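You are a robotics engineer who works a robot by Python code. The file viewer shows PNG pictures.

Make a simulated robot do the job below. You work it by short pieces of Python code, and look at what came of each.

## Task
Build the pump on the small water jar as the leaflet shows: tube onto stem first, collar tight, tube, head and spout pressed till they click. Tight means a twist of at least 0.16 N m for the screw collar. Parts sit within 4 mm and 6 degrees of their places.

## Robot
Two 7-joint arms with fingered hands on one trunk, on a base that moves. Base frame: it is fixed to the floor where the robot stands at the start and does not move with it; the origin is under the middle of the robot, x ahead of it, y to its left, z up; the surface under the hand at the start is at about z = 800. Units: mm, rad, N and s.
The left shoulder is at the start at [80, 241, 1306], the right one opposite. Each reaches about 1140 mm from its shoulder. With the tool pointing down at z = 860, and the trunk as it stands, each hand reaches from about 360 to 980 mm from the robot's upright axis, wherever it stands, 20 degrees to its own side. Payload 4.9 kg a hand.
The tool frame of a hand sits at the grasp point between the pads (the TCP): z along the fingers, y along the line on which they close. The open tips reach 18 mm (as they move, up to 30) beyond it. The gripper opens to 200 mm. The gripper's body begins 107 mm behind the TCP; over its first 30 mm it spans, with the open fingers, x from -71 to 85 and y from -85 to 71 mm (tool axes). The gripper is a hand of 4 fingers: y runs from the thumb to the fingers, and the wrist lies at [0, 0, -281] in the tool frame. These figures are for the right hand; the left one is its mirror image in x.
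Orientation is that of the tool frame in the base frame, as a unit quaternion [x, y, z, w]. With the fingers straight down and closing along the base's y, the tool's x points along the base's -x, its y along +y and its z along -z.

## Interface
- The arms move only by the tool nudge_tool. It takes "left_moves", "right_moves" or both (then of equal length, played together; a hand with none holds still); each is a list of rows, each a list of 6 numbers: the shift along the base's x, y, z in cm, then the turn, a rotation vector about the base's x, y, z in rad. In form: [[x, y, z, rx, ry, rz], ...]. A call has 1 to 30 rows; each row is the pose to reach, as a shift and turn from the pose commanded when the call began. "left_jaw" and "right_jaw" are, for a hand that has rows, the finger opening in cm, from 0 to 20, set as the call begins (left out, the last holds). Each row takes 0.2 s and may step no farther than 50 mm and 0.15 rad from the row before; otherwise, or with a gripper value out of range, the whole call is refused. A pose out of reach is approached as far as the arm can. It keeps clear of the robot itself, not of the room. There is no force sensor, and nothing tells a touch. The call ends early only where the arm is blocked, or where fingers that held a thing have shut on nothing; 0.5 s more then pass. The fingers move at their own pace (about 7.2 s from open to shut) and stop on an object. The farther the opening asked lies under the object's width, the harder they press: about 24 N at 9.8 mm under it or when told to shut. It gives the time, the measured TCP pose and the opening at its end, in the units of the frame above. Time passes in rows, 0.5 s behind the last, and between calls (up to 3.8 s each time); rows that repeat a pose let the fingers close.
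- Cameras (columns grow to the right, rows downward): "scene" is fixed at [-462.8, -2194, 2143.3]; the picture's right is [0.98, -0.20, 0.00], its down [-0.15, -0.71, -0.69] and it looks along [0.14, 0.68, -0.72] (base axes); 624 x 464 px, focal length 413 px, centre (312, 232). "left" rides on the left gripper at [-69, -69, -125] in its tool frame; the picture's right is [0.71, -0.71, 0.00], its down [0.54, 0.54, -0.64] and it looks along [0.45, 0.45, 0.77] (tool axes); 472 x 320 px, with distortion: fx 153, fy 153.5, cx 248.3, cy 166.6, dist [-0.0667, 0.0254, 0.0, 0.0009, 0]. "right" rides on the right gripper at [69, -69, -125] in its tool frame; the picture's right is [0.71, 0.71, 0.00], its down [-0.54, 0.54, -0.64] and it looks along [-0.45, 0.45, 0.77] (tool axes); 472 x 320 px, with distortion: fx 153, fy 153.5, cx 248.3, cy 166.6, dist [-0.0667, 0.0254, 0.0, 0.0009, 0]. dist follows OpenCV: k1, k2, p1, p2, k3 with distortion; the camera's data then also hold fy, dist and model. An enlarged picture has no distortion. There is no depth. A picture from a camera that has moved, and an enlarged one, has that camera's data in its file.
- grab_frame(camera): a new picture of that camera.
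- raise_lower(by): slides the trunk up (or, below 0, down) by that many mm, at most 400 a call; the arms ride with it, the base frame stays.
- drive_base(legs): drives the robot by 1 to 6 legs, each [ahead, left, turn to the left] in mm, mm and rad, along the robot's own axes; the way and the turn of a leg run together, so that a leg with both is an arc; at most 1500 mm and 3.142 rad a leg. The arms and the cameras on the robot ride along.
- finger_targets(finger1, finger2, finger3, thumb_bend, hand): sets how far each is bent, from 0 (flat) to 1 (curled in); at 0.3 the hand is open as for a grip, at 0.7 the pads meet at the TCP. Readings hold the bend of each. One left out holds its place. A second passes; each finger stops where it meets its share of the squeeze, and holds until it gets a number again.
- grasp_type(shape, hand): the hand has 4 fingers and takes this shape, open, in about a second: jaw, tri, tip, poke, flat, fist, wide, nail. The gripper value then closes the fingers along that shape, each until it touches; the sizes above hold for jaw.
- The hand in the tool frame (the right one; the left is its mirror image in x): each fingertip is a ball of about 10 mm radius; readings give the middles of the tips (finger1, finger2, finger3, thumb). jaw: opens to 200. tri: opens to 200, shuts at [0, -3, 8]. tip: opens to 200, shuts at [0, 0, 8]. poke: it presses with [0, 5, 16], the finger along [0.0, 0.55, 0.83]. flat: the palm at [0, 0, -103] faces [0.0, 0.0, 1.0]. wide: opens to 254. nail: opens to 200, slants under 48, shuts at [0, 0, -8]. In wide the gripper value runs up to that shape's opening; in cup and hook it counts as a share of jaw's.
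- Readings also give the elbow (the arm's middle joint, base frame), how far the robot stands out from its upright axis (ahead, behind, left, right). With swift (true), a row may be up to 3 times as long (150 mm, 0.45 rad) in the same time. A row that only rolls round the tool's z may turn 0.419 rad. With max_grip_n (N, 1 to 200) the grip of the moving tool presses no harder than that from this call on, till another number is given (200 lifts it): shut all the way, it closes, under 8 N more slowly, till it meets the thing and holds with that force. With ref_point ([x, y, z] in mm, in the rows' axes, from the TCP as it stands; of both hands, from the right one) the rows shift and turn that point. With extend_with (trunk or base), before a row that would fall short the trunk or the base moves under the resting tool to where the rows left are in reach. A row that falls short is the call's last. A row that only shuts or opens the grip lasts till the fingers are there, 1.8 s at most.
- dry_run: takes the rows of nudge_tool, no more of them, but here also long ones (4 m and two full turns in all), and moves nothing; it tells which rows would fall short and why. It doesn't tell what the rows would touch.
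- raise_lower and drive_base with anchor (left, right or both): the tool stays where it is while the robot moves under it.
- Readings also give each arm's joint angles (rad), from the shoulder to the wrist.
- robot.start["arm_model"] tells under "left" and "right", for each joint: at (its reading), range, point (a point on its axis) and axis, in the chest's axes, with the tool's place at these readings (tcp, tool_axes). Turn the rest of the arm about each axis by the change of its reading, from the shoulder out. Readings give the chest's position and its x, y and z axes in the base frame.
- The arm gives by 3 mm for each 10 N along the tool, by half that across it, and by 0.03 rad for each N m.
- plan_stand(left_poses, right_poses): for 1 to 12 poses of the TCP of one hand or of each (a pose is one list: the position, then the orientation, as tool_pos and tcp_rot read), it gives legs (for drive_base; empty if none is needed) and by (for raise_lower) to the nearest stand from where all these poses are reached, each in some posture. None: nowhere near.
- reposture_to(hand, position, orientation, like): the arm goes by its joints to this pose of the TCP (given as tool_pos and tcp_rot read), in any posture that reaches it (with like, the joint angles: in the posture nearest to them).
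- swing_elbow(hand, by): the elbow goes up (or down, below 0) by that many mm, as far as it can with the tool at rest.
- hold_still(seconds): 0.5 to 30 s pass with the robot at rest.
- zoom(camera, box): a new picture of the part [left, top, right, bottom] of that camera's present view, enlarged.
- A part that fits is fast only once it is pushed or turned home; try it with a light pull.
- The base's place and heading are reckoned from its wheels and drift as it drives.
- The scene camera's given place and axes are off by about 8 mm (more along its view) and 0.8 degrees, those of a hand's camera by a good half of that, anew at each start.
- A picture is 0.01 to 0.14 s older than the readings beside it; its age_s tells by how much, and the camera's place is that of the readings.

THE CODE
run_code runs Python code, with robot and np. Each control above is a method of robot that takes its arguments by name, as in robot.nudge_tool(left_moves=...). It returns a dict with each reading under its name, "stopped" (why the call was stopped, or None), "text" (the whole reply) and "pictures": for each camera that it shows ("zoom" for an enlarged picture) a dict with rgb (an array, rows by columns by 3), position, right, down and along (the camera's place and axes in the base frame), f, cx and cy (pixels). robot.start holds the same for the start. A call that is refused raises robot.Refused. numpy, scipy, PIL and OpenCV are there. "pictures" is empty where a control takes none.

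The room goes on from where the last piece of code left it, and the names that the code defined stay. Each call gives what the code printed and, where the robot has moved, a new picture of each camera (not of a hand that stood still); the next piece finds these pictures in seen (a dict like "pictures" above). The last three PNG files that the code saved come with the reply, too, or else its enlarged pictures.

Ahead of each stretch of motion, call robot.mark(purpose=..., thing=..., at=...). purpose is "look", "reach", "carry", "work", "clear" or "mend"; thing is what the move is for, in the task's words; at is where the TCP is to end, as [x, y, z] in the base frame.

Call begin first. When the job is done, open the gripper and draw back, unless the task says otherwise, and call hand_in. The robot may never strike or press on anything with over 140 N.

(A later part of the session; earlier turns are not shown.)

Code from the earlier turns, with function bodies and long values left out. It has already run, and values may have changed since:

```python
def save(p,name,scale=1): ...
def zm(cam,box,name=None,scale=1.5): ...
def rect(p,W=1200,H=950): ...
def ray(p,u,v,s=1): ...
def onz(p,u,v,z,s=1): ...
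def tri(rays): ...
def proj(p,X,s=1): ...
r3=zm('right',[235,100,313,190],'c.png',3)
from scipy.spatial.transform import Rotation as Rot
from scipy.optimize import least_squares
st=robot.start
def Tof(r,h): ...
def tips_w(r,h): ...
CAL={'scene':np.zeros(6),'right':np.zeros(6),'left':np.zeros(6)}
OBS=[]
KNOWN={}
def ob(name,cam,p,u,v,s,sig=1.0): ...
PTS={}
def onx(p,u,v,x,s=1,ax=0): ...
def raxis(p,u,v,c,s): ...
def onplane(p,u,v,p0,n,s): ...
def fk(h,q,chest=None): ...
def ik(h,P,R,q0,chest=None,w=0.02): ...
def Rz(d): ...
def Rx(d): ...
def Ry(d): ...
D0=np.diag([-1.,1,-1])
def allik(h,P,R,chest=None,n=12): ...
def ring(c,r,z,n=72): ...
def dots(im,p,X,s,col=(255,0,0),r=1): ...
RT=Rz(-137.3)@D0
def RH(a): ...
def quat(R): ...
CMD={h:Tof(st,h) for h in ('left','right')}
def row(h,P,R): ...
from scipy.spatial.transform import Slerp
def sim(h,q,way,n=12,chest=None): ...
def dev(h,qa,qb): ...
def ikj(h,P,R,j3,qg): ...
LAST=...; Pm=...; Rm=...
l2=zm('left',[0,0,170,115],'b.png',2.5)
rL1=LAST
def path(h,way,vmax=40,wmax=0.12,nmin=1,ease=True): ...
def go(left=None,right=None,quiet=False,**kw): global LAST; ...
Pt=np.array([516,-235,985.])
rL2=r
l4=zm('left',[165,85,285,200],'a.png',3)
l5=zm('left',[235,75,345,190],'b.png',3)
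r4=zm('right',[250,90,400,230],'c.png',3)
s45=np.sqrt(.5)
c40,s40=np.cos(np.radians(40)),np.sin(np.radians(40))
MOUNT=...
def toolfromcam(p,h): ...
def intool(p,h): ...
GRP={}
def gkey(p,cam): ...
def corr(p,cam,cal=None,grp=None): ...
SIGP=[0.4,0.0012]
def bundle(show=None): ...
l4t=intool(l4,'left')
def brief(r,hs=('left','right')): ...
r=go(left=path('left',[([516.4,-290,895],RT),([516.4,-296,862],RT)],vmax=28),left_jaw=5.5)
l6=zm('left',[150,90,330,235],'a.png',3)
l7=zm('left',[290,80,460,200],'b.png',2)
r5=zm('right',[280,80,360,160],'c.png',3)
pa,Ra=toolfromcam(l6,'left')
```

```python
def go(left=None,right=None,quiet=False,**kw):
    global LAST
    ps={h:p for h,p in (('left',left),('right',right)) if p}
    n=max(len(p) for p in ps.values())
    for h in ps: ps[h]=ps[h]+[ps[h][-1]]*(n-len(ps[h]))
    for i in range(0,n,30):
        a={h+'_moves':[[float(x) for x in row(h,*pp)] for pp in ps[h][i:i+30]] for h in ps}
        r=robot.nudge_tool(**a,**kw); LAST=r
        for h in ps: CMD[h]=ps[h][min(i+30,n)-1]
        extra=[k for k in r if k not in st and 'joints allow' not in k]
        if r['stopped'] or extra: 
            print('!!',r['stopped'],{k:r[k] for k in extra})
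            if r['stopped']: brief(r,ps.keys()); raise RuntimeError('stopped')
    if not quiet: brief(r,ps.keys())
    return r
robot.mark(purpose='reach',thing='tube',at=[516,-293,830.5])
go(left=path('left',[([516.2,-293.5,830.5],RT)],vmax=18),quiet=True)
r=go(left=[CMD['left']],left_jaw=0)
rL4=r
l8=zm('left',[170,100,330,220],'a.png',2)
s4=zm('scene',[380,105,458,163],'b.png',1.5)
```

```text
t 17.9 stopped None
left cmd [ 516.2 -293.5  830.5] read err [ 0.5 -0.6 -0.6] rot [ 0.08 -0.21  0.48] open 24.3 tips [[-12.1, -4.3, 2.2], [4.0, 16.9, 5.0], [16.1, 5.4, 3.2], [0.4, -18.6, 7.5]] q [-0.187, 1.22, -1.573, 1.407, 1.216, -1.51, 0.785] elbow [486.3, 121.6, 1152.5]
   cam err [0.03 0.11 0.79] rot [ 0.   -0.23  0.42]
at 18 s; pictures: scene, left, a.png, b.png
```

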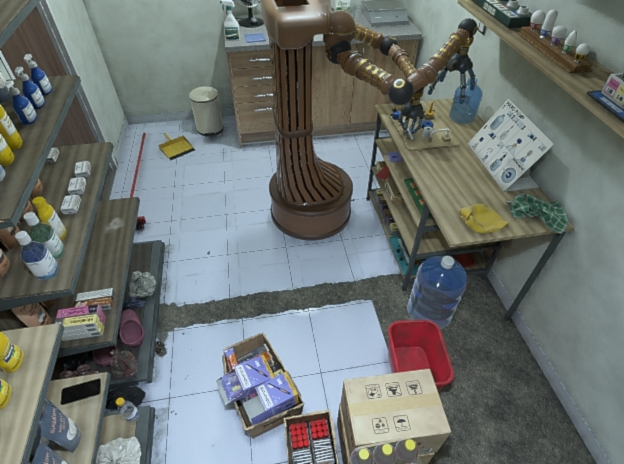

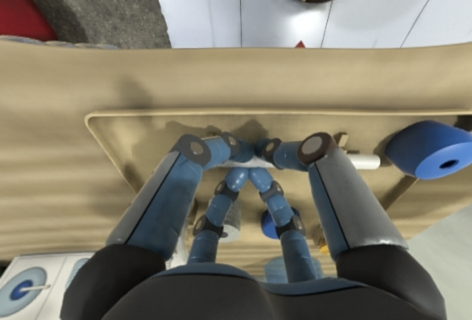

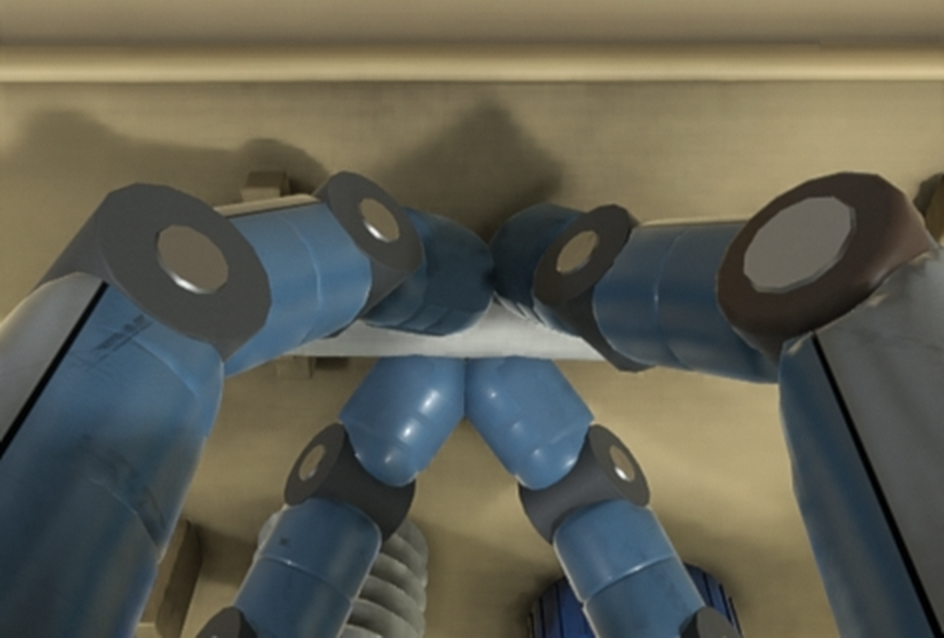

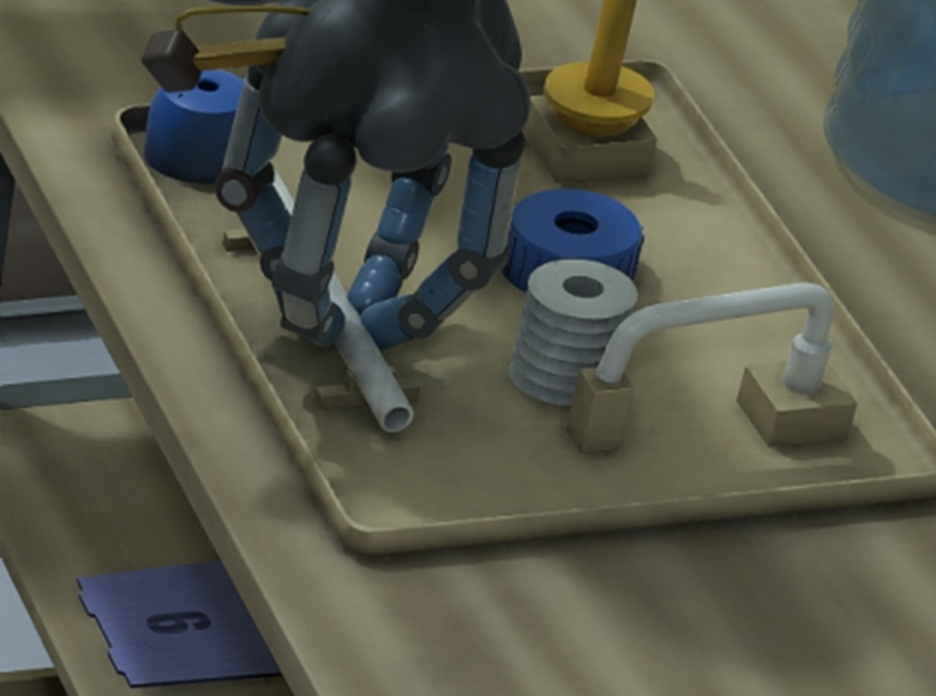

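```python
print(LAST['text'])
r6=zm('right',[280,85,358,137],'a.png',3)
s5=zm('scene',[392,117,428,144],'b.png',2)
l9=zm('left',[300,110,420,200],'c.png',2)
```

```text
time_s: 17.9
left_tool_pos: [516.7, -294.1, 829.9]
left_tcp_rot: [0.93, 0.368, 0.002, 0.0]
left_opening: 24.3
left_shape: jaw
left_bend: [0.71, 0.69, 0.69, 0.65]
left_fingertips: [[-12.1, -4.3, 2.2], [4.0, 16.9, 5.0], [16.1, 5.4, 3.2], [0.4, -18.6, 7.5]]
left_joint angles: [-0.187, 1.22, -1.573, 1.407, 1.216, -1.51, 0.785]
left_elbow: [486.3, 121.6, 1152.5]
right_tool_pos: [594.3, -496.8, 1180.3]
right_tcp_rot: [0.0, 1.0, 0.0, -0.001]
right_opening: 199.7
right_shape: jaw
right_bend: [0.3, 0.3, 0.3, 0.3]
right_fingertips: [[108.5, 1.0, 7.7], [-0.2, 108.9, 8.6], [-109.1, 0.2, 7.8], [0.3, -110.0, 7.7]]
right_joint angles: [1.264, 1.485, -1.133, 1.838, 1.6, -2.014, -1.011]
right_elbow: [250.9, -656.7, 1286.9]
left joints allow a turn about the tool's z of: [3.665, -2.793]
trunk travel left (down, up): [-324.0, 516.0]
robot x, y, heading: [-0.3, 4.5, 0.001]
stands out: [714.0, 300.0, 328.0, 744.0]
chest position: [5.8, -3.7, 1305.9]
chest axes: [[1.0, 0.0, -0.0042], [0.0, 1.0, 0.0032], [0.0042, -0.0032, 1.0]]
at 18 s; pictures: a.png, b.png, c.png
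```

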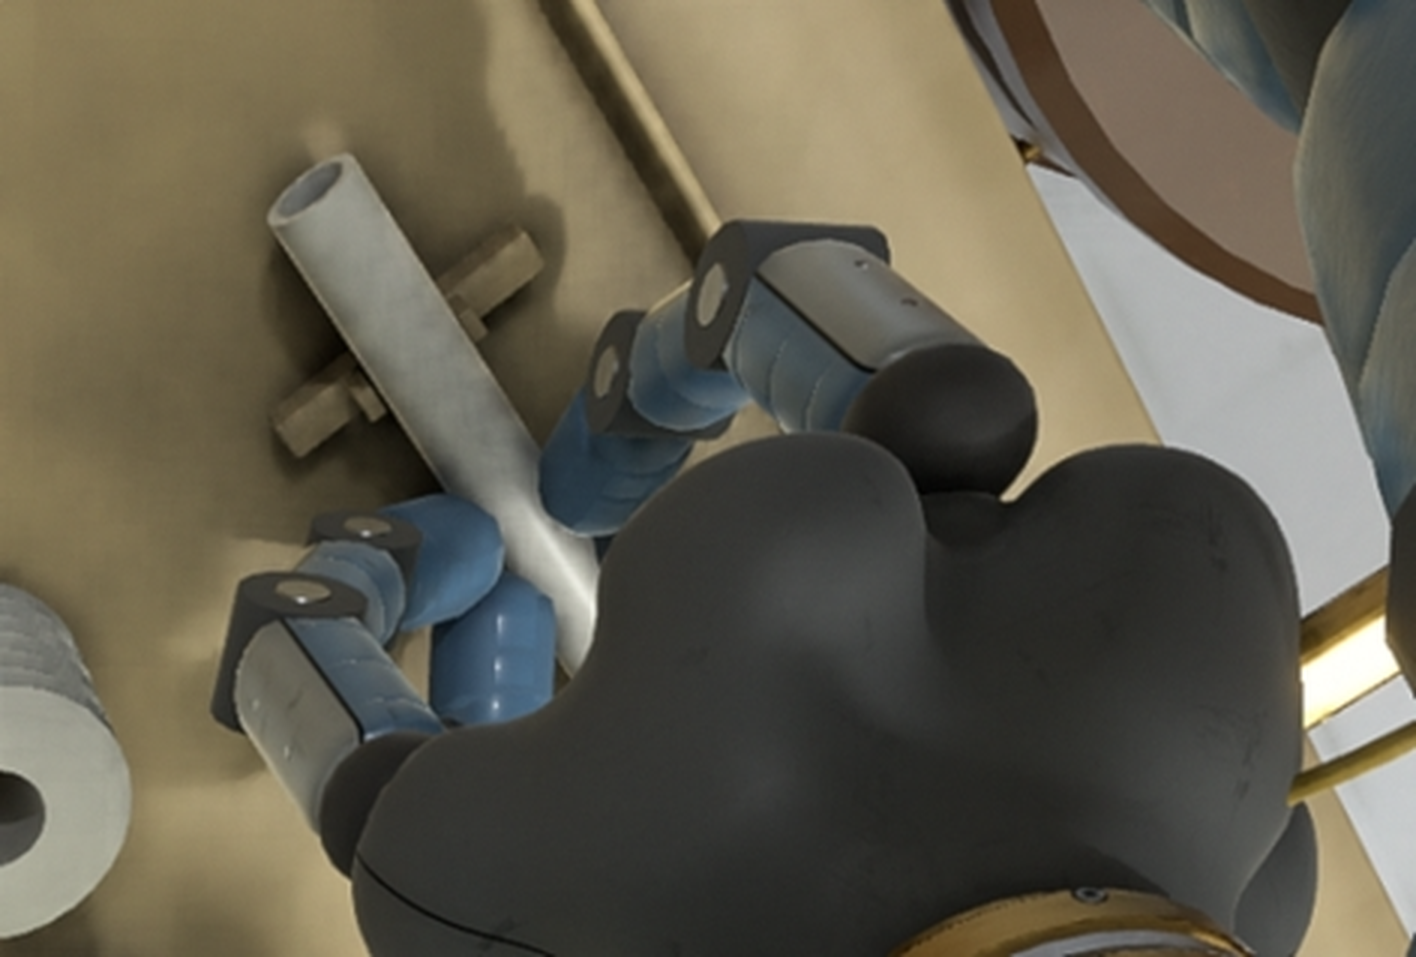

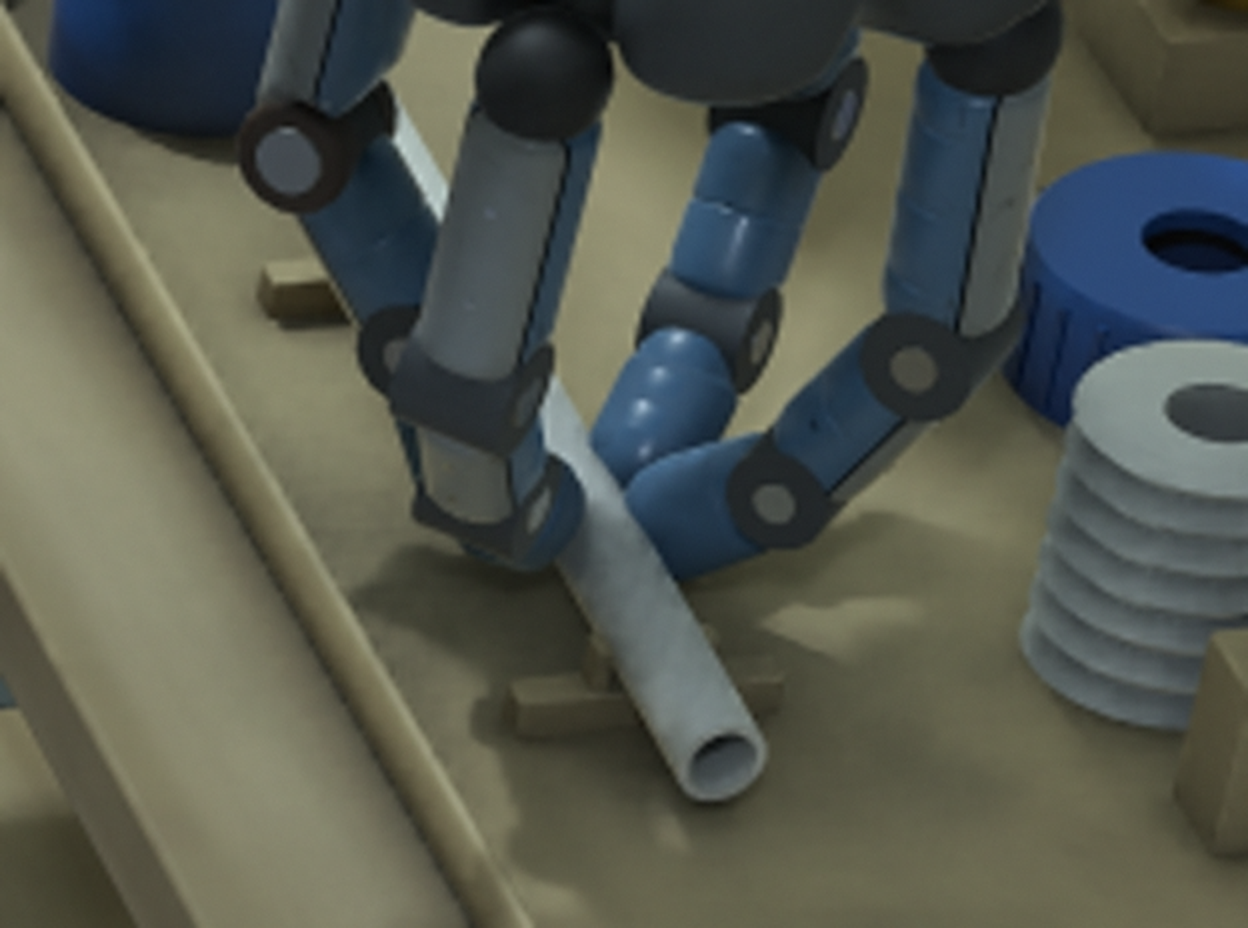

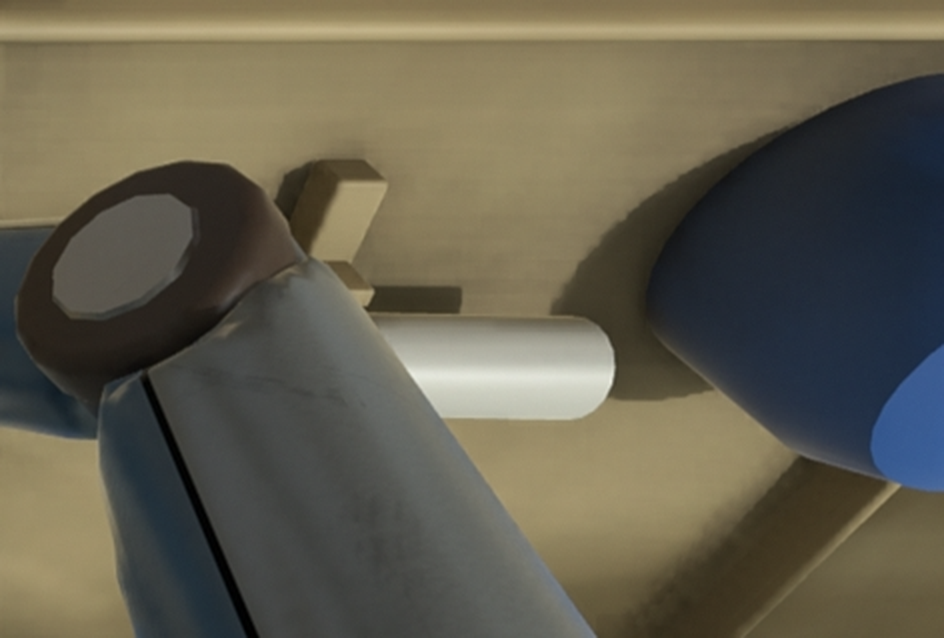

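```python
A,e=tri([ray(corr(r6,'right'),311,192,3),ray(corr(s5,'scene'),724,767,2)]);print(A,e)
o,d=ray(corr(l9,'left'),585,367,2)
ts=np.linspace(100,300,2000);X=o+np.outer(ts,d);B=X[np.argmin(np.abs(np.linalg.norm(X-A,axis=1)-215))];print(B)
# plane through the tube's axis from the right camera
o1,d1=ray(corr(r6,'right'),311,192,3);_,d2=ray(corr(r6,'right'),487,465,3)
B2=onplane(corr(l9,'left'),585,367,o1,np.cross(d1,d2),2);print(B2)
pa,Ra=toolfromcam(l9,'left')
T=pa+np.array(LAST['left_fingertips'])@Ra.T
u=(B-A)/np.linalg.norm(B-A)
for t in T: v=t-A; print(t,v-u*(v@u),np.linalg.norm(v-u*(v@u)),v@u)
```

```text
[ 513.86 -372.58  820.46] [0.5, 0.5]
[ 521.47 -157.79  827.33]
[ 524.16 -154.3   824.05]
[ 504.46 -298.52  829.04] [-12.01   0.23   6.22] 13.53024626388996 73.91320437060939
[ 530.72 -302.99  826.35] [14.37 -0.63  3.64] 14.83597198180383 70.2922823645036
[ 531.68 -286.33  828.15] [14.74 -0.68  4.91] 15.551977338934153 87.02980409602047
[ 503.83 -279.54  823.74] [-13.31   0.46   0.32] 13.318717659159212 92.68244122226679
at 18 s; pictures: none, as the robot has not moved
```

```python
robot.mark(purpose='carry',thing='tube',at=[620,-20,942])
r=go(left=path('left',[([516.2,-293.5,848],RT)],vmax=10))
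r6=zm('right',[280,85,358,137],'a.png',2)
s5=zm('scene',[392,117,428,144],'b.png',1.5)
l9=zm('left',[300,110,420,200],'c.png',2)
```

```text
t 19.2 stopped None
left cmd [ 516.2 -293.5  848. ] read err [-0.4  1.  -1.7] rot [ 0.08 -0.21  0.22] open 24.4 tips [[-13.2, -4.6, 4.6], [3.1, 17.5, 5.1], [15.7, 3.7, 4.2], [0.0, -18.4, 6.5]] q [-0.182, 1.234, -1.557, 1.426, 1.227, -1.534, 0.791] elbow [487.5, 126.3, 1158.8]
   cam err [-1.42 -0.66 -1.73] rot [-0.07 -0.21  0.18]
at 19 s; pictures: scene, left, a.png, b.png, c.png
```

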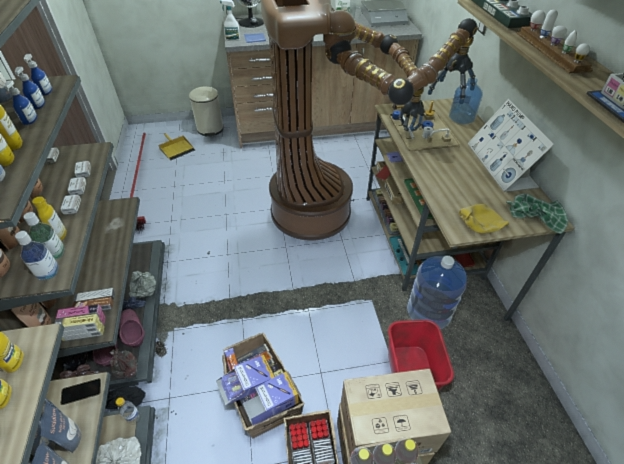

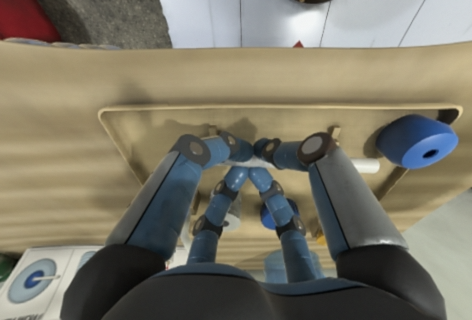

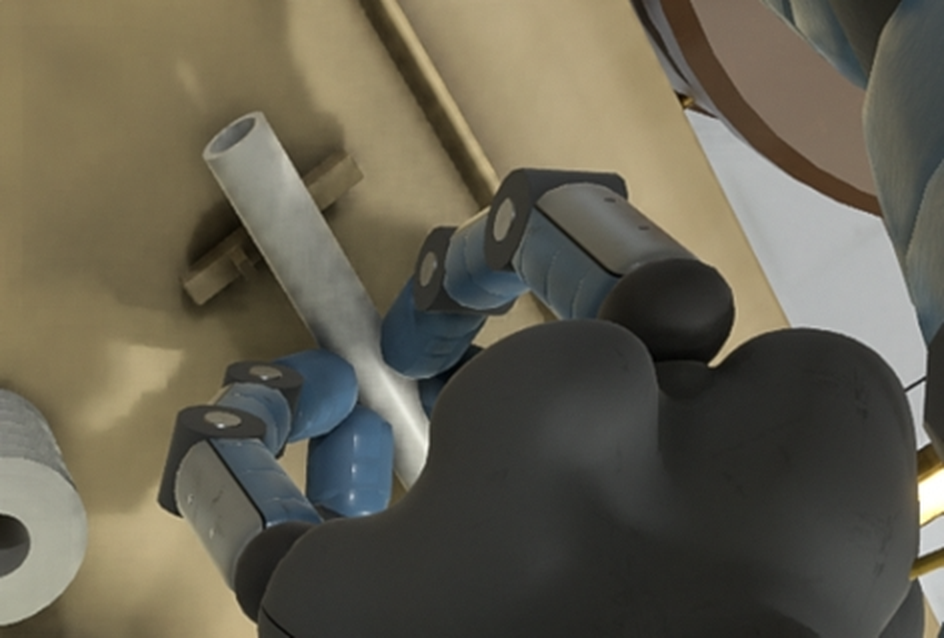

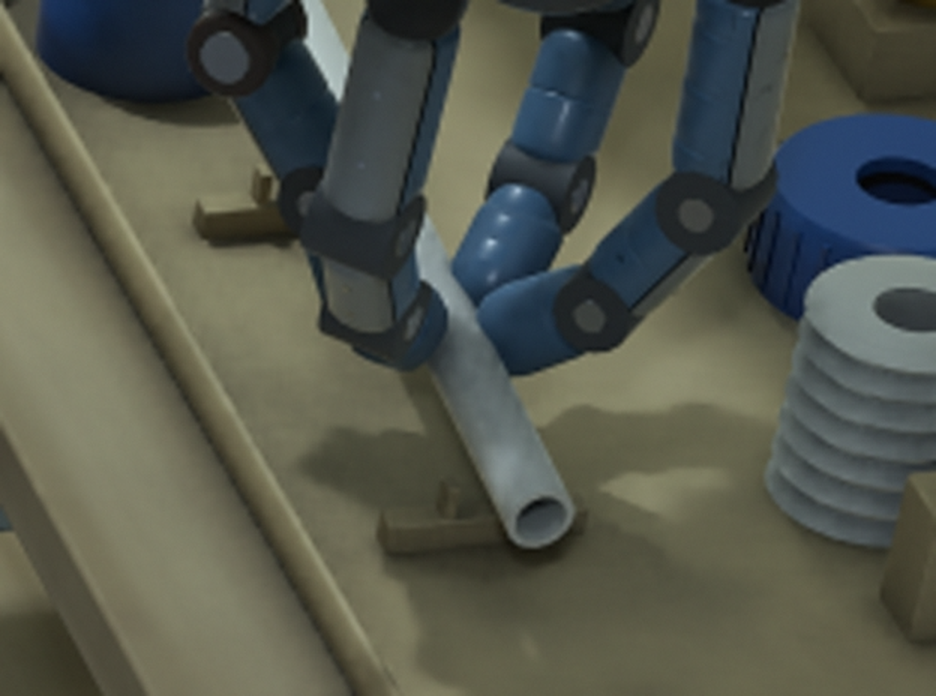

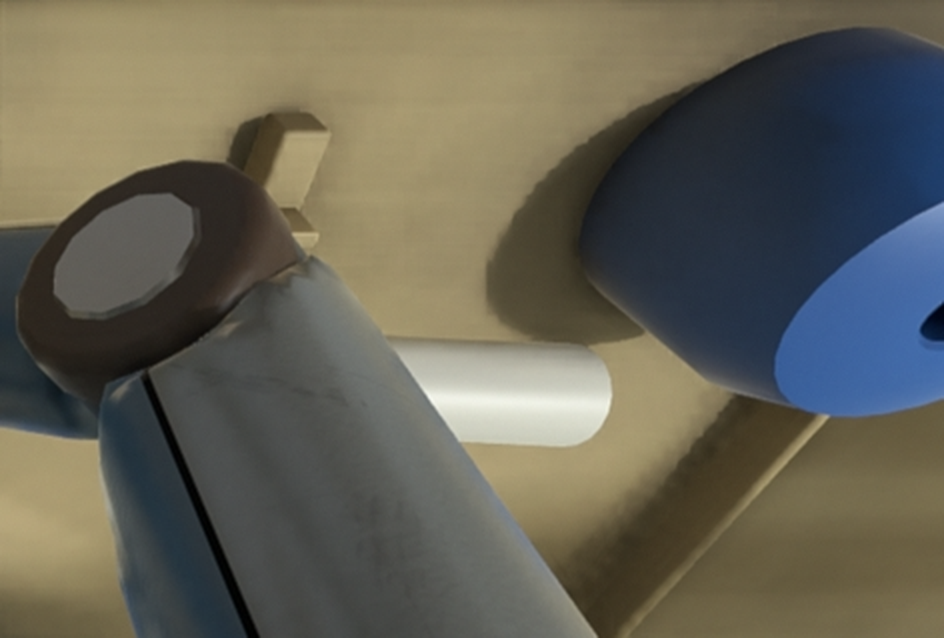

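```python
A,e=tri([ray(corr(r6,'right'),233,136,2),ray(corr(s5,'scene'),541,522,1.5)]);print(A,e)
o,d=ray(corr(l9,'left'),581,395,2)
X=o+np.outer(ts,d);B=X[np.argmin(np.abs(np.linalg.norm(X-A,axis=1)-216))];print(B)
pa,Ra=toolfromcam(l9,'left')
At,Bt=Ra.T@(A-pa),Ra.T@(B-pa);print('in tool',At,Bt)
def align(u,v):
    u=u/np.linalg.norm(u);v=np.array(v,float);v/=np.linalg.norm(v);c=np.cross(u,v);n=np.linalg.norm(c)
    return Rot.from_rotvec(c/n*np.arctan2(n,u@v)).as_matrix() if n>1e-9 else np.eye(3)
RU=align(RH(20)@(At-Bt),[0,0,1])@RH(20)
print(np.degrees(Rot.from_matrix(RU@RH(20).T).as_rotvec()),RU@Bt,RU@At)
PU=np.array([615,-10,804+7-(RU@Bt)[2]])
sl=Slerp([0,1],Rot.from_matrix([RT,RU]))
wl=[([517,-290,895],RT),([535,-230,950],sl(.25).as_matrix()),([590,-70,985],sl(.8).as_matrix()),(PU+[0,0,20],RU),(PU,RU)]
pl=path('left',wl,vmax=30,wmax=0.09)
print(len(pl),[(p+R@Bt).round() for p,R in pl][::2])
pr=path('right',[([660,-400,1130],D0),([706,-180,1030],D0),([706,-149,1000],D0)],vmax=30,nmin=len(pl))
print(robot.dry_run(left_moves=[row('left',*p) for p in pl],right_moves=[row('right',*p) for p in pr])['text'])
```

```text
[ 510.74 -372.38  835.35] [0.4, 0.4]
[ 525.69 -157.02  842.72]
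in tool [-56.21  54.53  11.  ] [101.31 -93.08   3.42]
[-2.53  1.06  0.  ] [   4.1    -7.28 -137.36] [ 4.1  -7.28 78.64]
23 [array([ 528., -156.,  854.]), array([ 529., -148.,  892.]), array([ 532., -125.,  892.]), array([ 536., -107.,  893.]), array([544., -87., 882.]), array([553., -71., 870.]), array([563., -57., 861.]), array([574., -46., 855.]), array([585., -36., 852.]), array([600., -27., 842.]), array([616., -19., 832.]), array([619., -17., 811.])]
every row is in reach
left fingertips at the last pose, as now bent (base frame): [[605.0, -18.0, 955.0], [630.0, -9.0, 958.0], [629.0, -9.0, 940.0], [604.0, -21.0, 936.0]]
right fingertips at the last pose, as now bent (base frame): [[595.0, -148.0, 992.0], [704.0, -39.0, 992.0], [813.0, -148.0, 992.0], [704.0, -258.0, 992.0]]
at 19 s; pictures: scene
```

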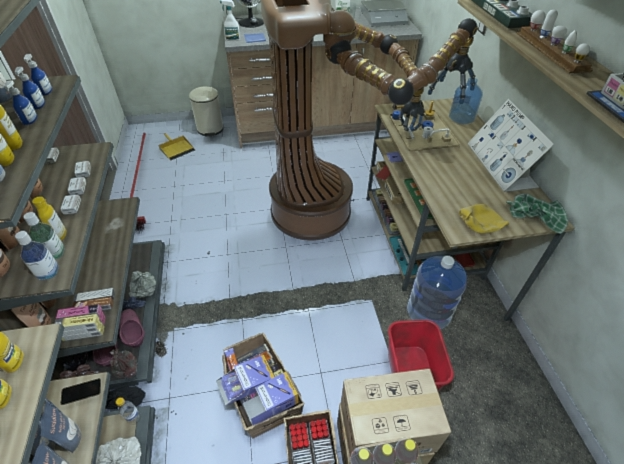

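```python
robot.mark(purpose='carry',thing='tube',at=PU.round().tolist())
r=go(left=pl,right=pr,right_jaw=6)
rR1=r
pic=robot.grab_frame(camera='right')['pictures']['right'];save(pic,'a.png',3)
s6=zm('scene',[375,55,470,126],'b.png',2)
```

```text
t 25.0 stopped None
left cmd [615.   -10.   948.36] read err [-0.3   1.3  -0.06] rot [ 0.02  0.03 -0.18] open 24.9 tips [[-13.2, -4.6, 4.6], [1.3, 16.4, 5.1], [15.3, 5.1, 3.9], [-0.3, -18.5, 5.4]] q [1.443, 0.497, -1.831, 1.899, 1.92, -0.723, -0.545] elbow [144.9, 439.0, 910.7]
   cam err [-0.94 -0.78  0.55] rot [ 0.02 -0.09 -0.14]
right cmd [ 706. -149. 1000.] read err [-2.1  1.2  0. ] rot [0.   0.11 0.  ] open 60.8 tips [[39.8, 0.2, 8.3], [0.2, 40.0, 7.4], [-39.9, 0.2, 8.3], [-0.2, -39.9, 7.9]] q [0.667, 1.525, -1.578, 1.716, 1.522, -1.569, -0.522] elbow [456.1, -484.6, 1285.0]
   cam err [-3.45  0.99 -1.04] rot [-0.04 -0.01  0.05]
at 25 s; pictures: scene, right, left, a.png, b.png
```

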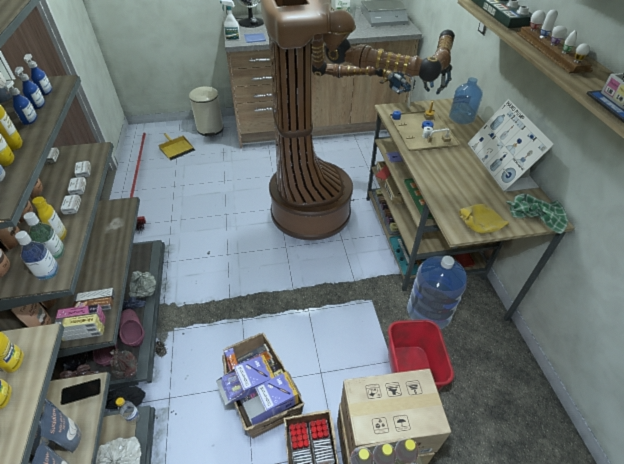

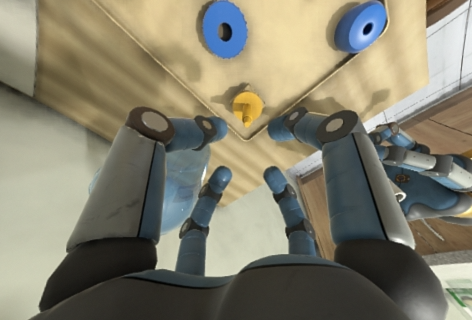

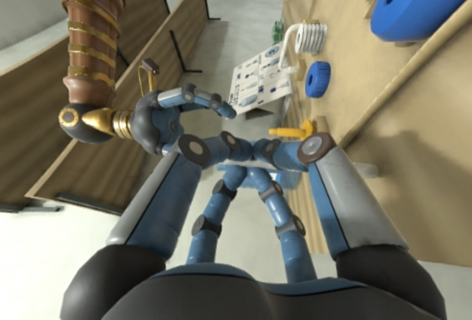

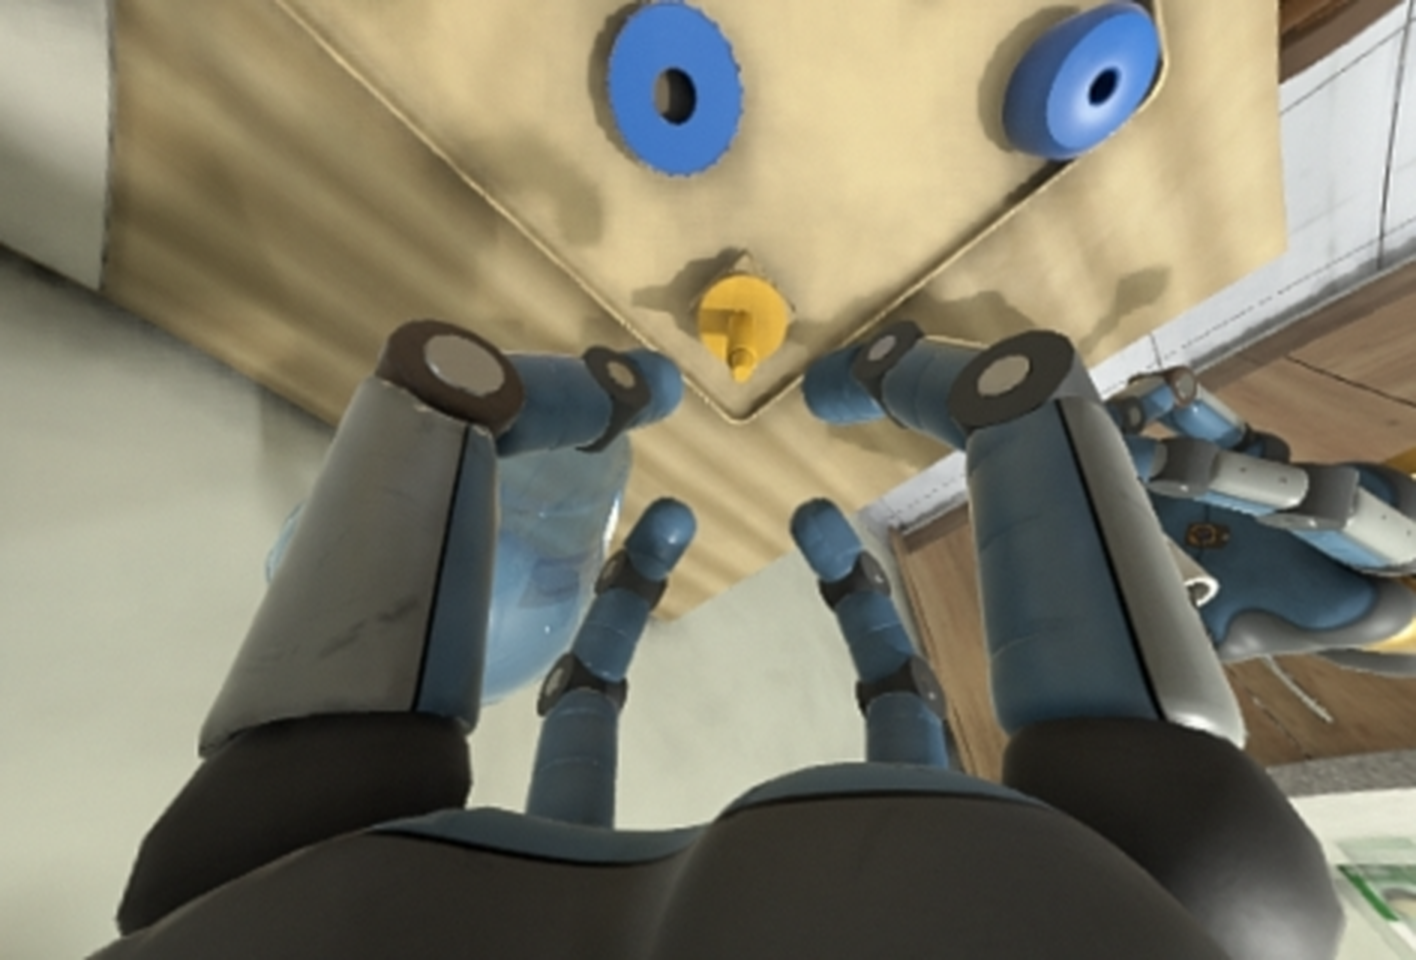

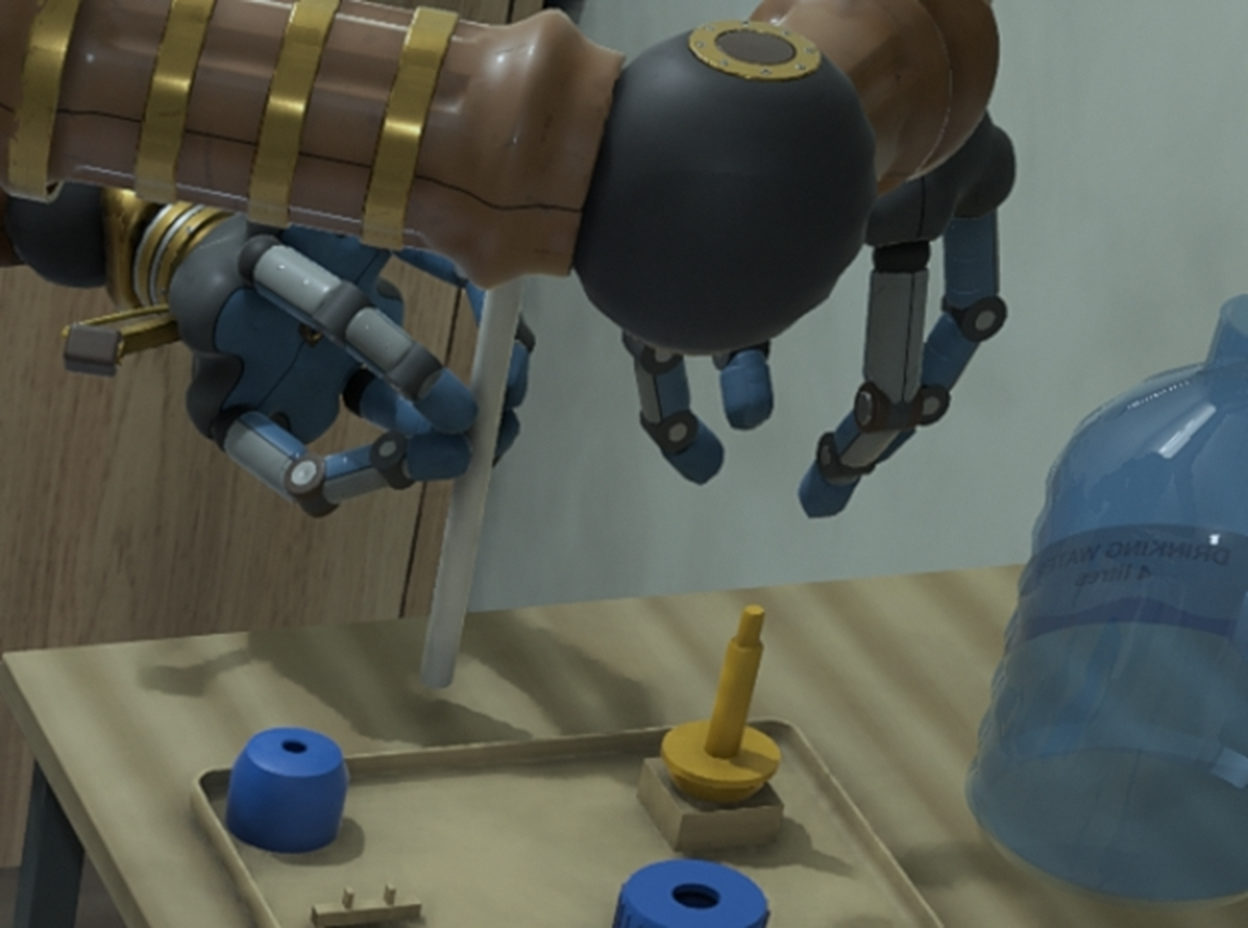

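```python
r7=zm('right',[190,80,310,195],'a.png',3)
l10=zm('left',[210,60,340,150],'b.png',3)
r8=zm('right',[185,0,400,70],'c.png',3)
for n in ['stemtip','flange','stb_b','stb_t']: print(n,proj(corr(r7,'right'),PTS[n],3),proj(corr(l10,'left'),PTS[n],3))
for n in ['collar','head']: print(n,proj(corr(r8,'right'),PTS[n],3),proj(corr(l10,'left'),PTS[n],3))
print(proj(corr(l10,'left'),tips_w(rR1,'right'),3),proj(corr(s6,'scene'),tips_w(rR1,'right'),2))
print(proj(corr(intool(r7,'right'),'right'),np.array([[41,0,8],[0,41,8],[-41,0,8],[0,-41,8.]]),3))
```

```text
stemtip [673.29 369.87] [633.8  742.88]
flange [679.85 236.72] [1000.7   767.48]
stb_b [687.66  30.81] [1210.62  593.55]
stb_t [686.78  36.02] [1108.42  572.77]
collar [258.05 241.11] [1067.34  214.53]
head [1203.82  219.07] [1892.52 -680.42]
[[212.39 560.54]
 [206.09 888.36]
 [251.38 862.27]
 [252.42 587.23]] [[701.28 455.52]
 [749.29 402.68]
 [869.67 438.12]
 [823.61 489.48]]
[[946.76 416.81]
 [891.65 791.25]
 [484.91 788.8 ]
 [430.89 413.81]]
at 25 s; pictures: a.png, b.png, c.png
```

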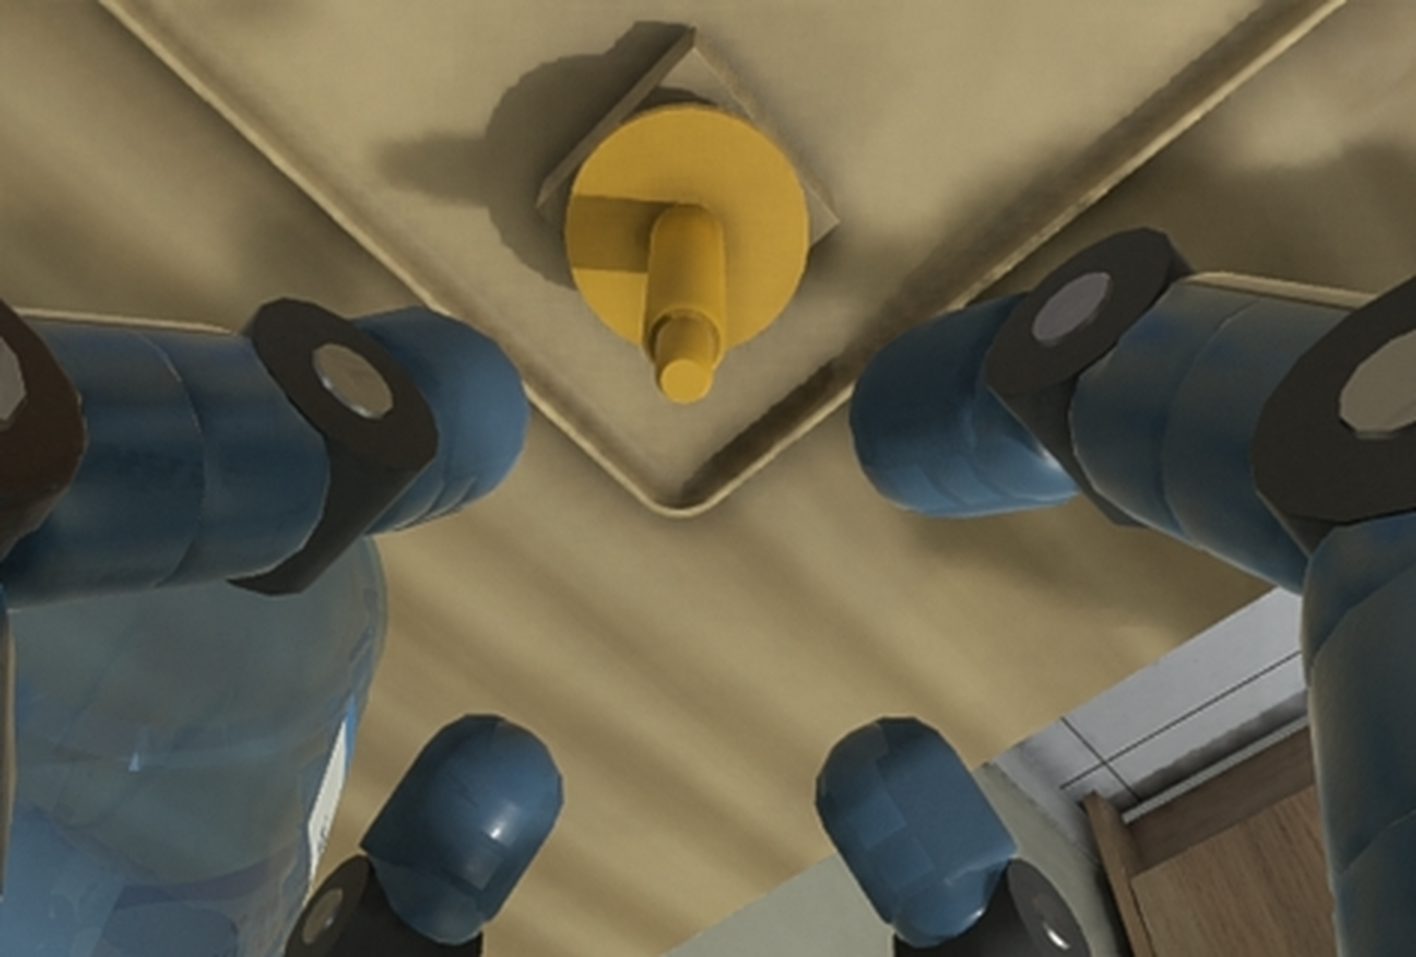

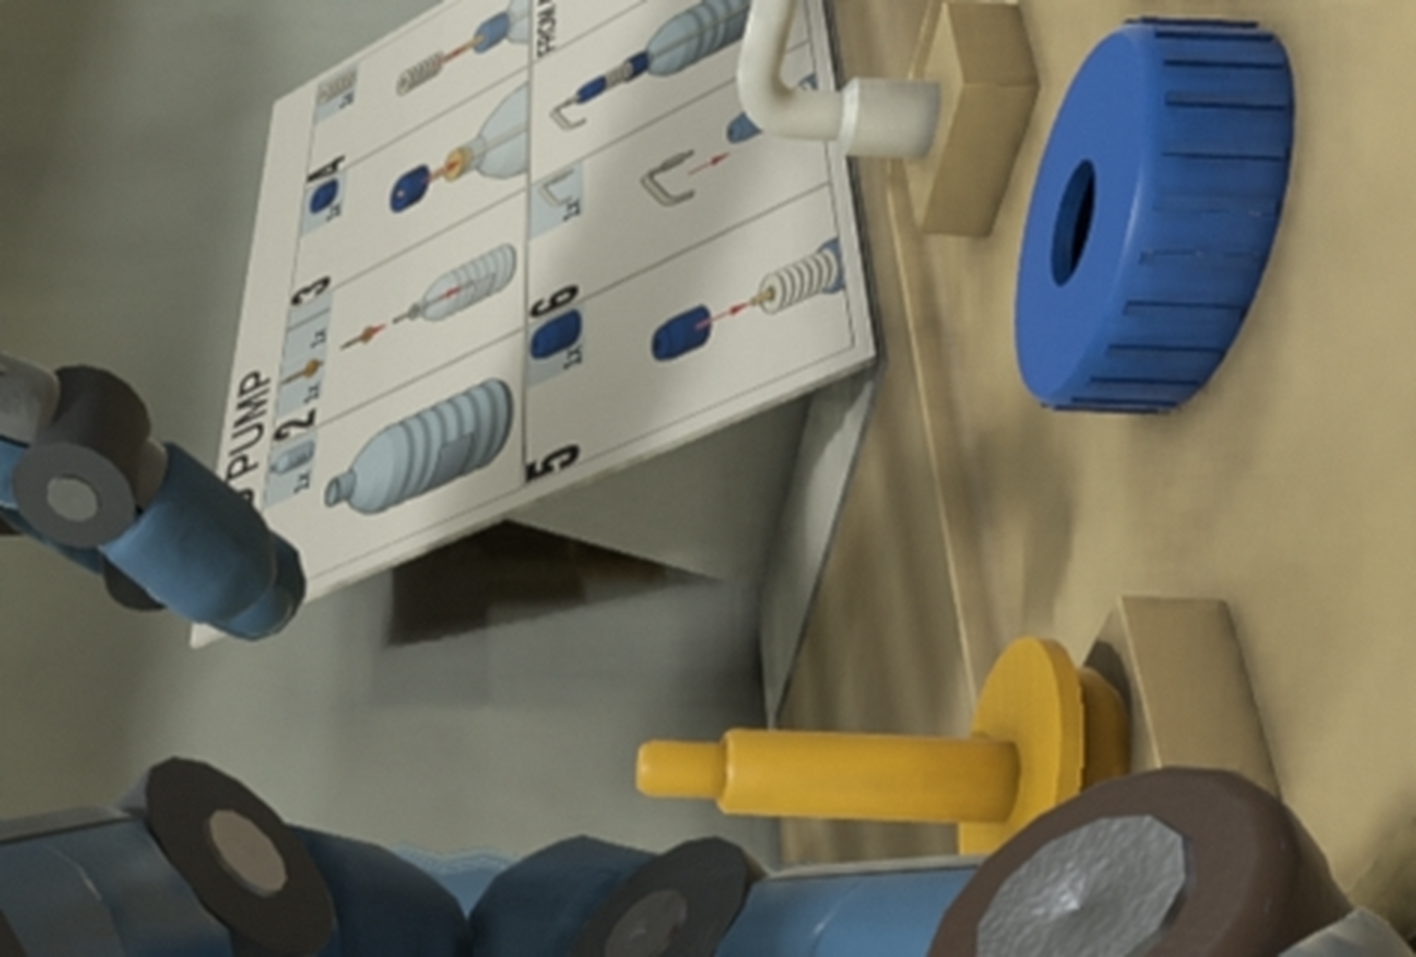

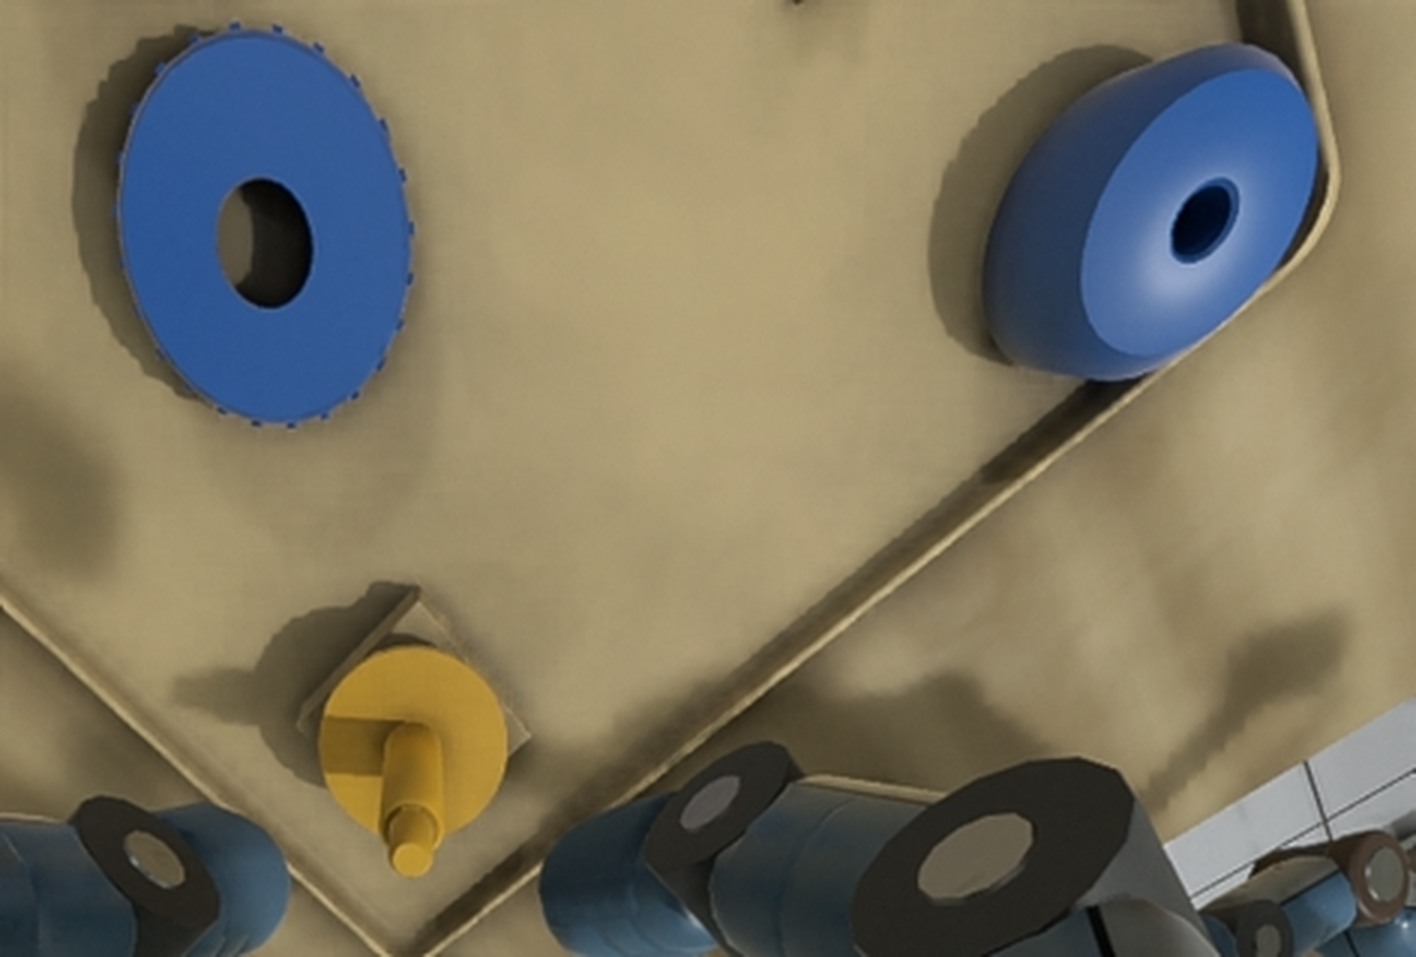

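```python
SIGP[:]=[0.7,0.0018]
for n,u,v,sg in [('stemtip',685,381,.6),('flange',687,237,.8),('stb_b',693,27,1),('stb_t',693,45,1)]: ob(n,'right',r7,u,v,3,sg)
for n,u,v,sg in [('collar',265,245,.6),('head',1205,221,.6)]: ob(n,'right',r8,u,v,3,sg)
for n,u,v,sg in [('stemtip',645,770,.8),('flange',1003,781,.8),('collar',1074,223,.6),('stb_t',1121,596,.8),('stb_b',1225,601,.8),('leaf',874,356,1)]: ob(n,'left',l10,u,v,3,sg)
r7t=intool(r7,'right')
for i,(u,v) in enumerate([(945,424),(886,787),(493,785),(434,408)]):
    KNOWN['itr1_%d'%i]=np.array([[41,0,8],[0,41,8],[-41,0,8],[0,-41,8.]])[i]; ob('itr1_%d'%i,'right',r7t,u,v,3,3)
OBS[:]=[o for o in OBS if not(o[0]=='stb_t' and o[2] is r3)]
bundle()
l11=zm('left',[325,135,403,200],'a.png',2)
r9=zm('right',[360,160,438,225],'b.png',2)
L10=corr(l10,'left')
print([raxis(L10,u,v,PTS['flange'],3) for u,v in [(655,741),(655,798),(718,742),(716,800),(735,729),(733,813),(1000,739),(1000,822),(1040,637),(1075,668)]])
```

```text
bellows [ 615.67 -335.05  854.85] [0.64 0.62 0.75]
collar [ 655.1  -245.91  830.78] [0.64 0.67 0.72]
cradA [ 490.66 -330.15  809.25] [0.88 0.81 1.79]
flange [ 707.23 -147.1   841.17] [0.7  0.72 0.75]
head [ 511.93 -108.72  844.56] [0.65 0.79 0.8 ]
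leaf [ 815.43 -450.16  806.68] [1.17 1.01 1.32]
mouth [ 904.01 -189.07 1050.15] [1.28 1.53 1.19]
nz [ 600.31 -378.04  837.57] [2.95 1.83 2.97]
spb_b [ 688.37 -410.5   806.45] [0.89 0.91 1.07]
spb_t [ 688.24 -409.87  824.69] [0.84 0.85 1.01]
stb_b [ 682.11 -170.18  805.91] [0.71 0.72 0.78]
stb_t [ 681.47 -170.36  824.84] [0.71 0.71 0.73]
stemtip [ 707.46 -145.87  911.02] [0.62 0.69 0.7 ]
tubeA [ 513.89 -372.25  821.56] [0.7  0.76 0.9 ]
tubeB [ 522.05 -156.79  820.07] [0.78 1.12 1.14]
scene [  2.97  -2.01 -10.57] [-0.35  0.25  0.04]
right [0.79 1.01 4.98] [-0.41 -0.06 -0.41]
left [-0.68 -2.23  3.8 ] [ 0.37 -0.08  0.05]
rms 0.4855518300352921 pose max 0.5 []
[(4.43, 909.6), (-6.37, 908.8), (4.75, 897.4), (-6.25, 896.9), (7.32, 894.3), (-8.59, 893.3), (7.59, 843.3), (-8.09, 841.3), (26.57, 838.8), (21.25, 831.2)]
at 25 s; pictures: a.png, b.png
```

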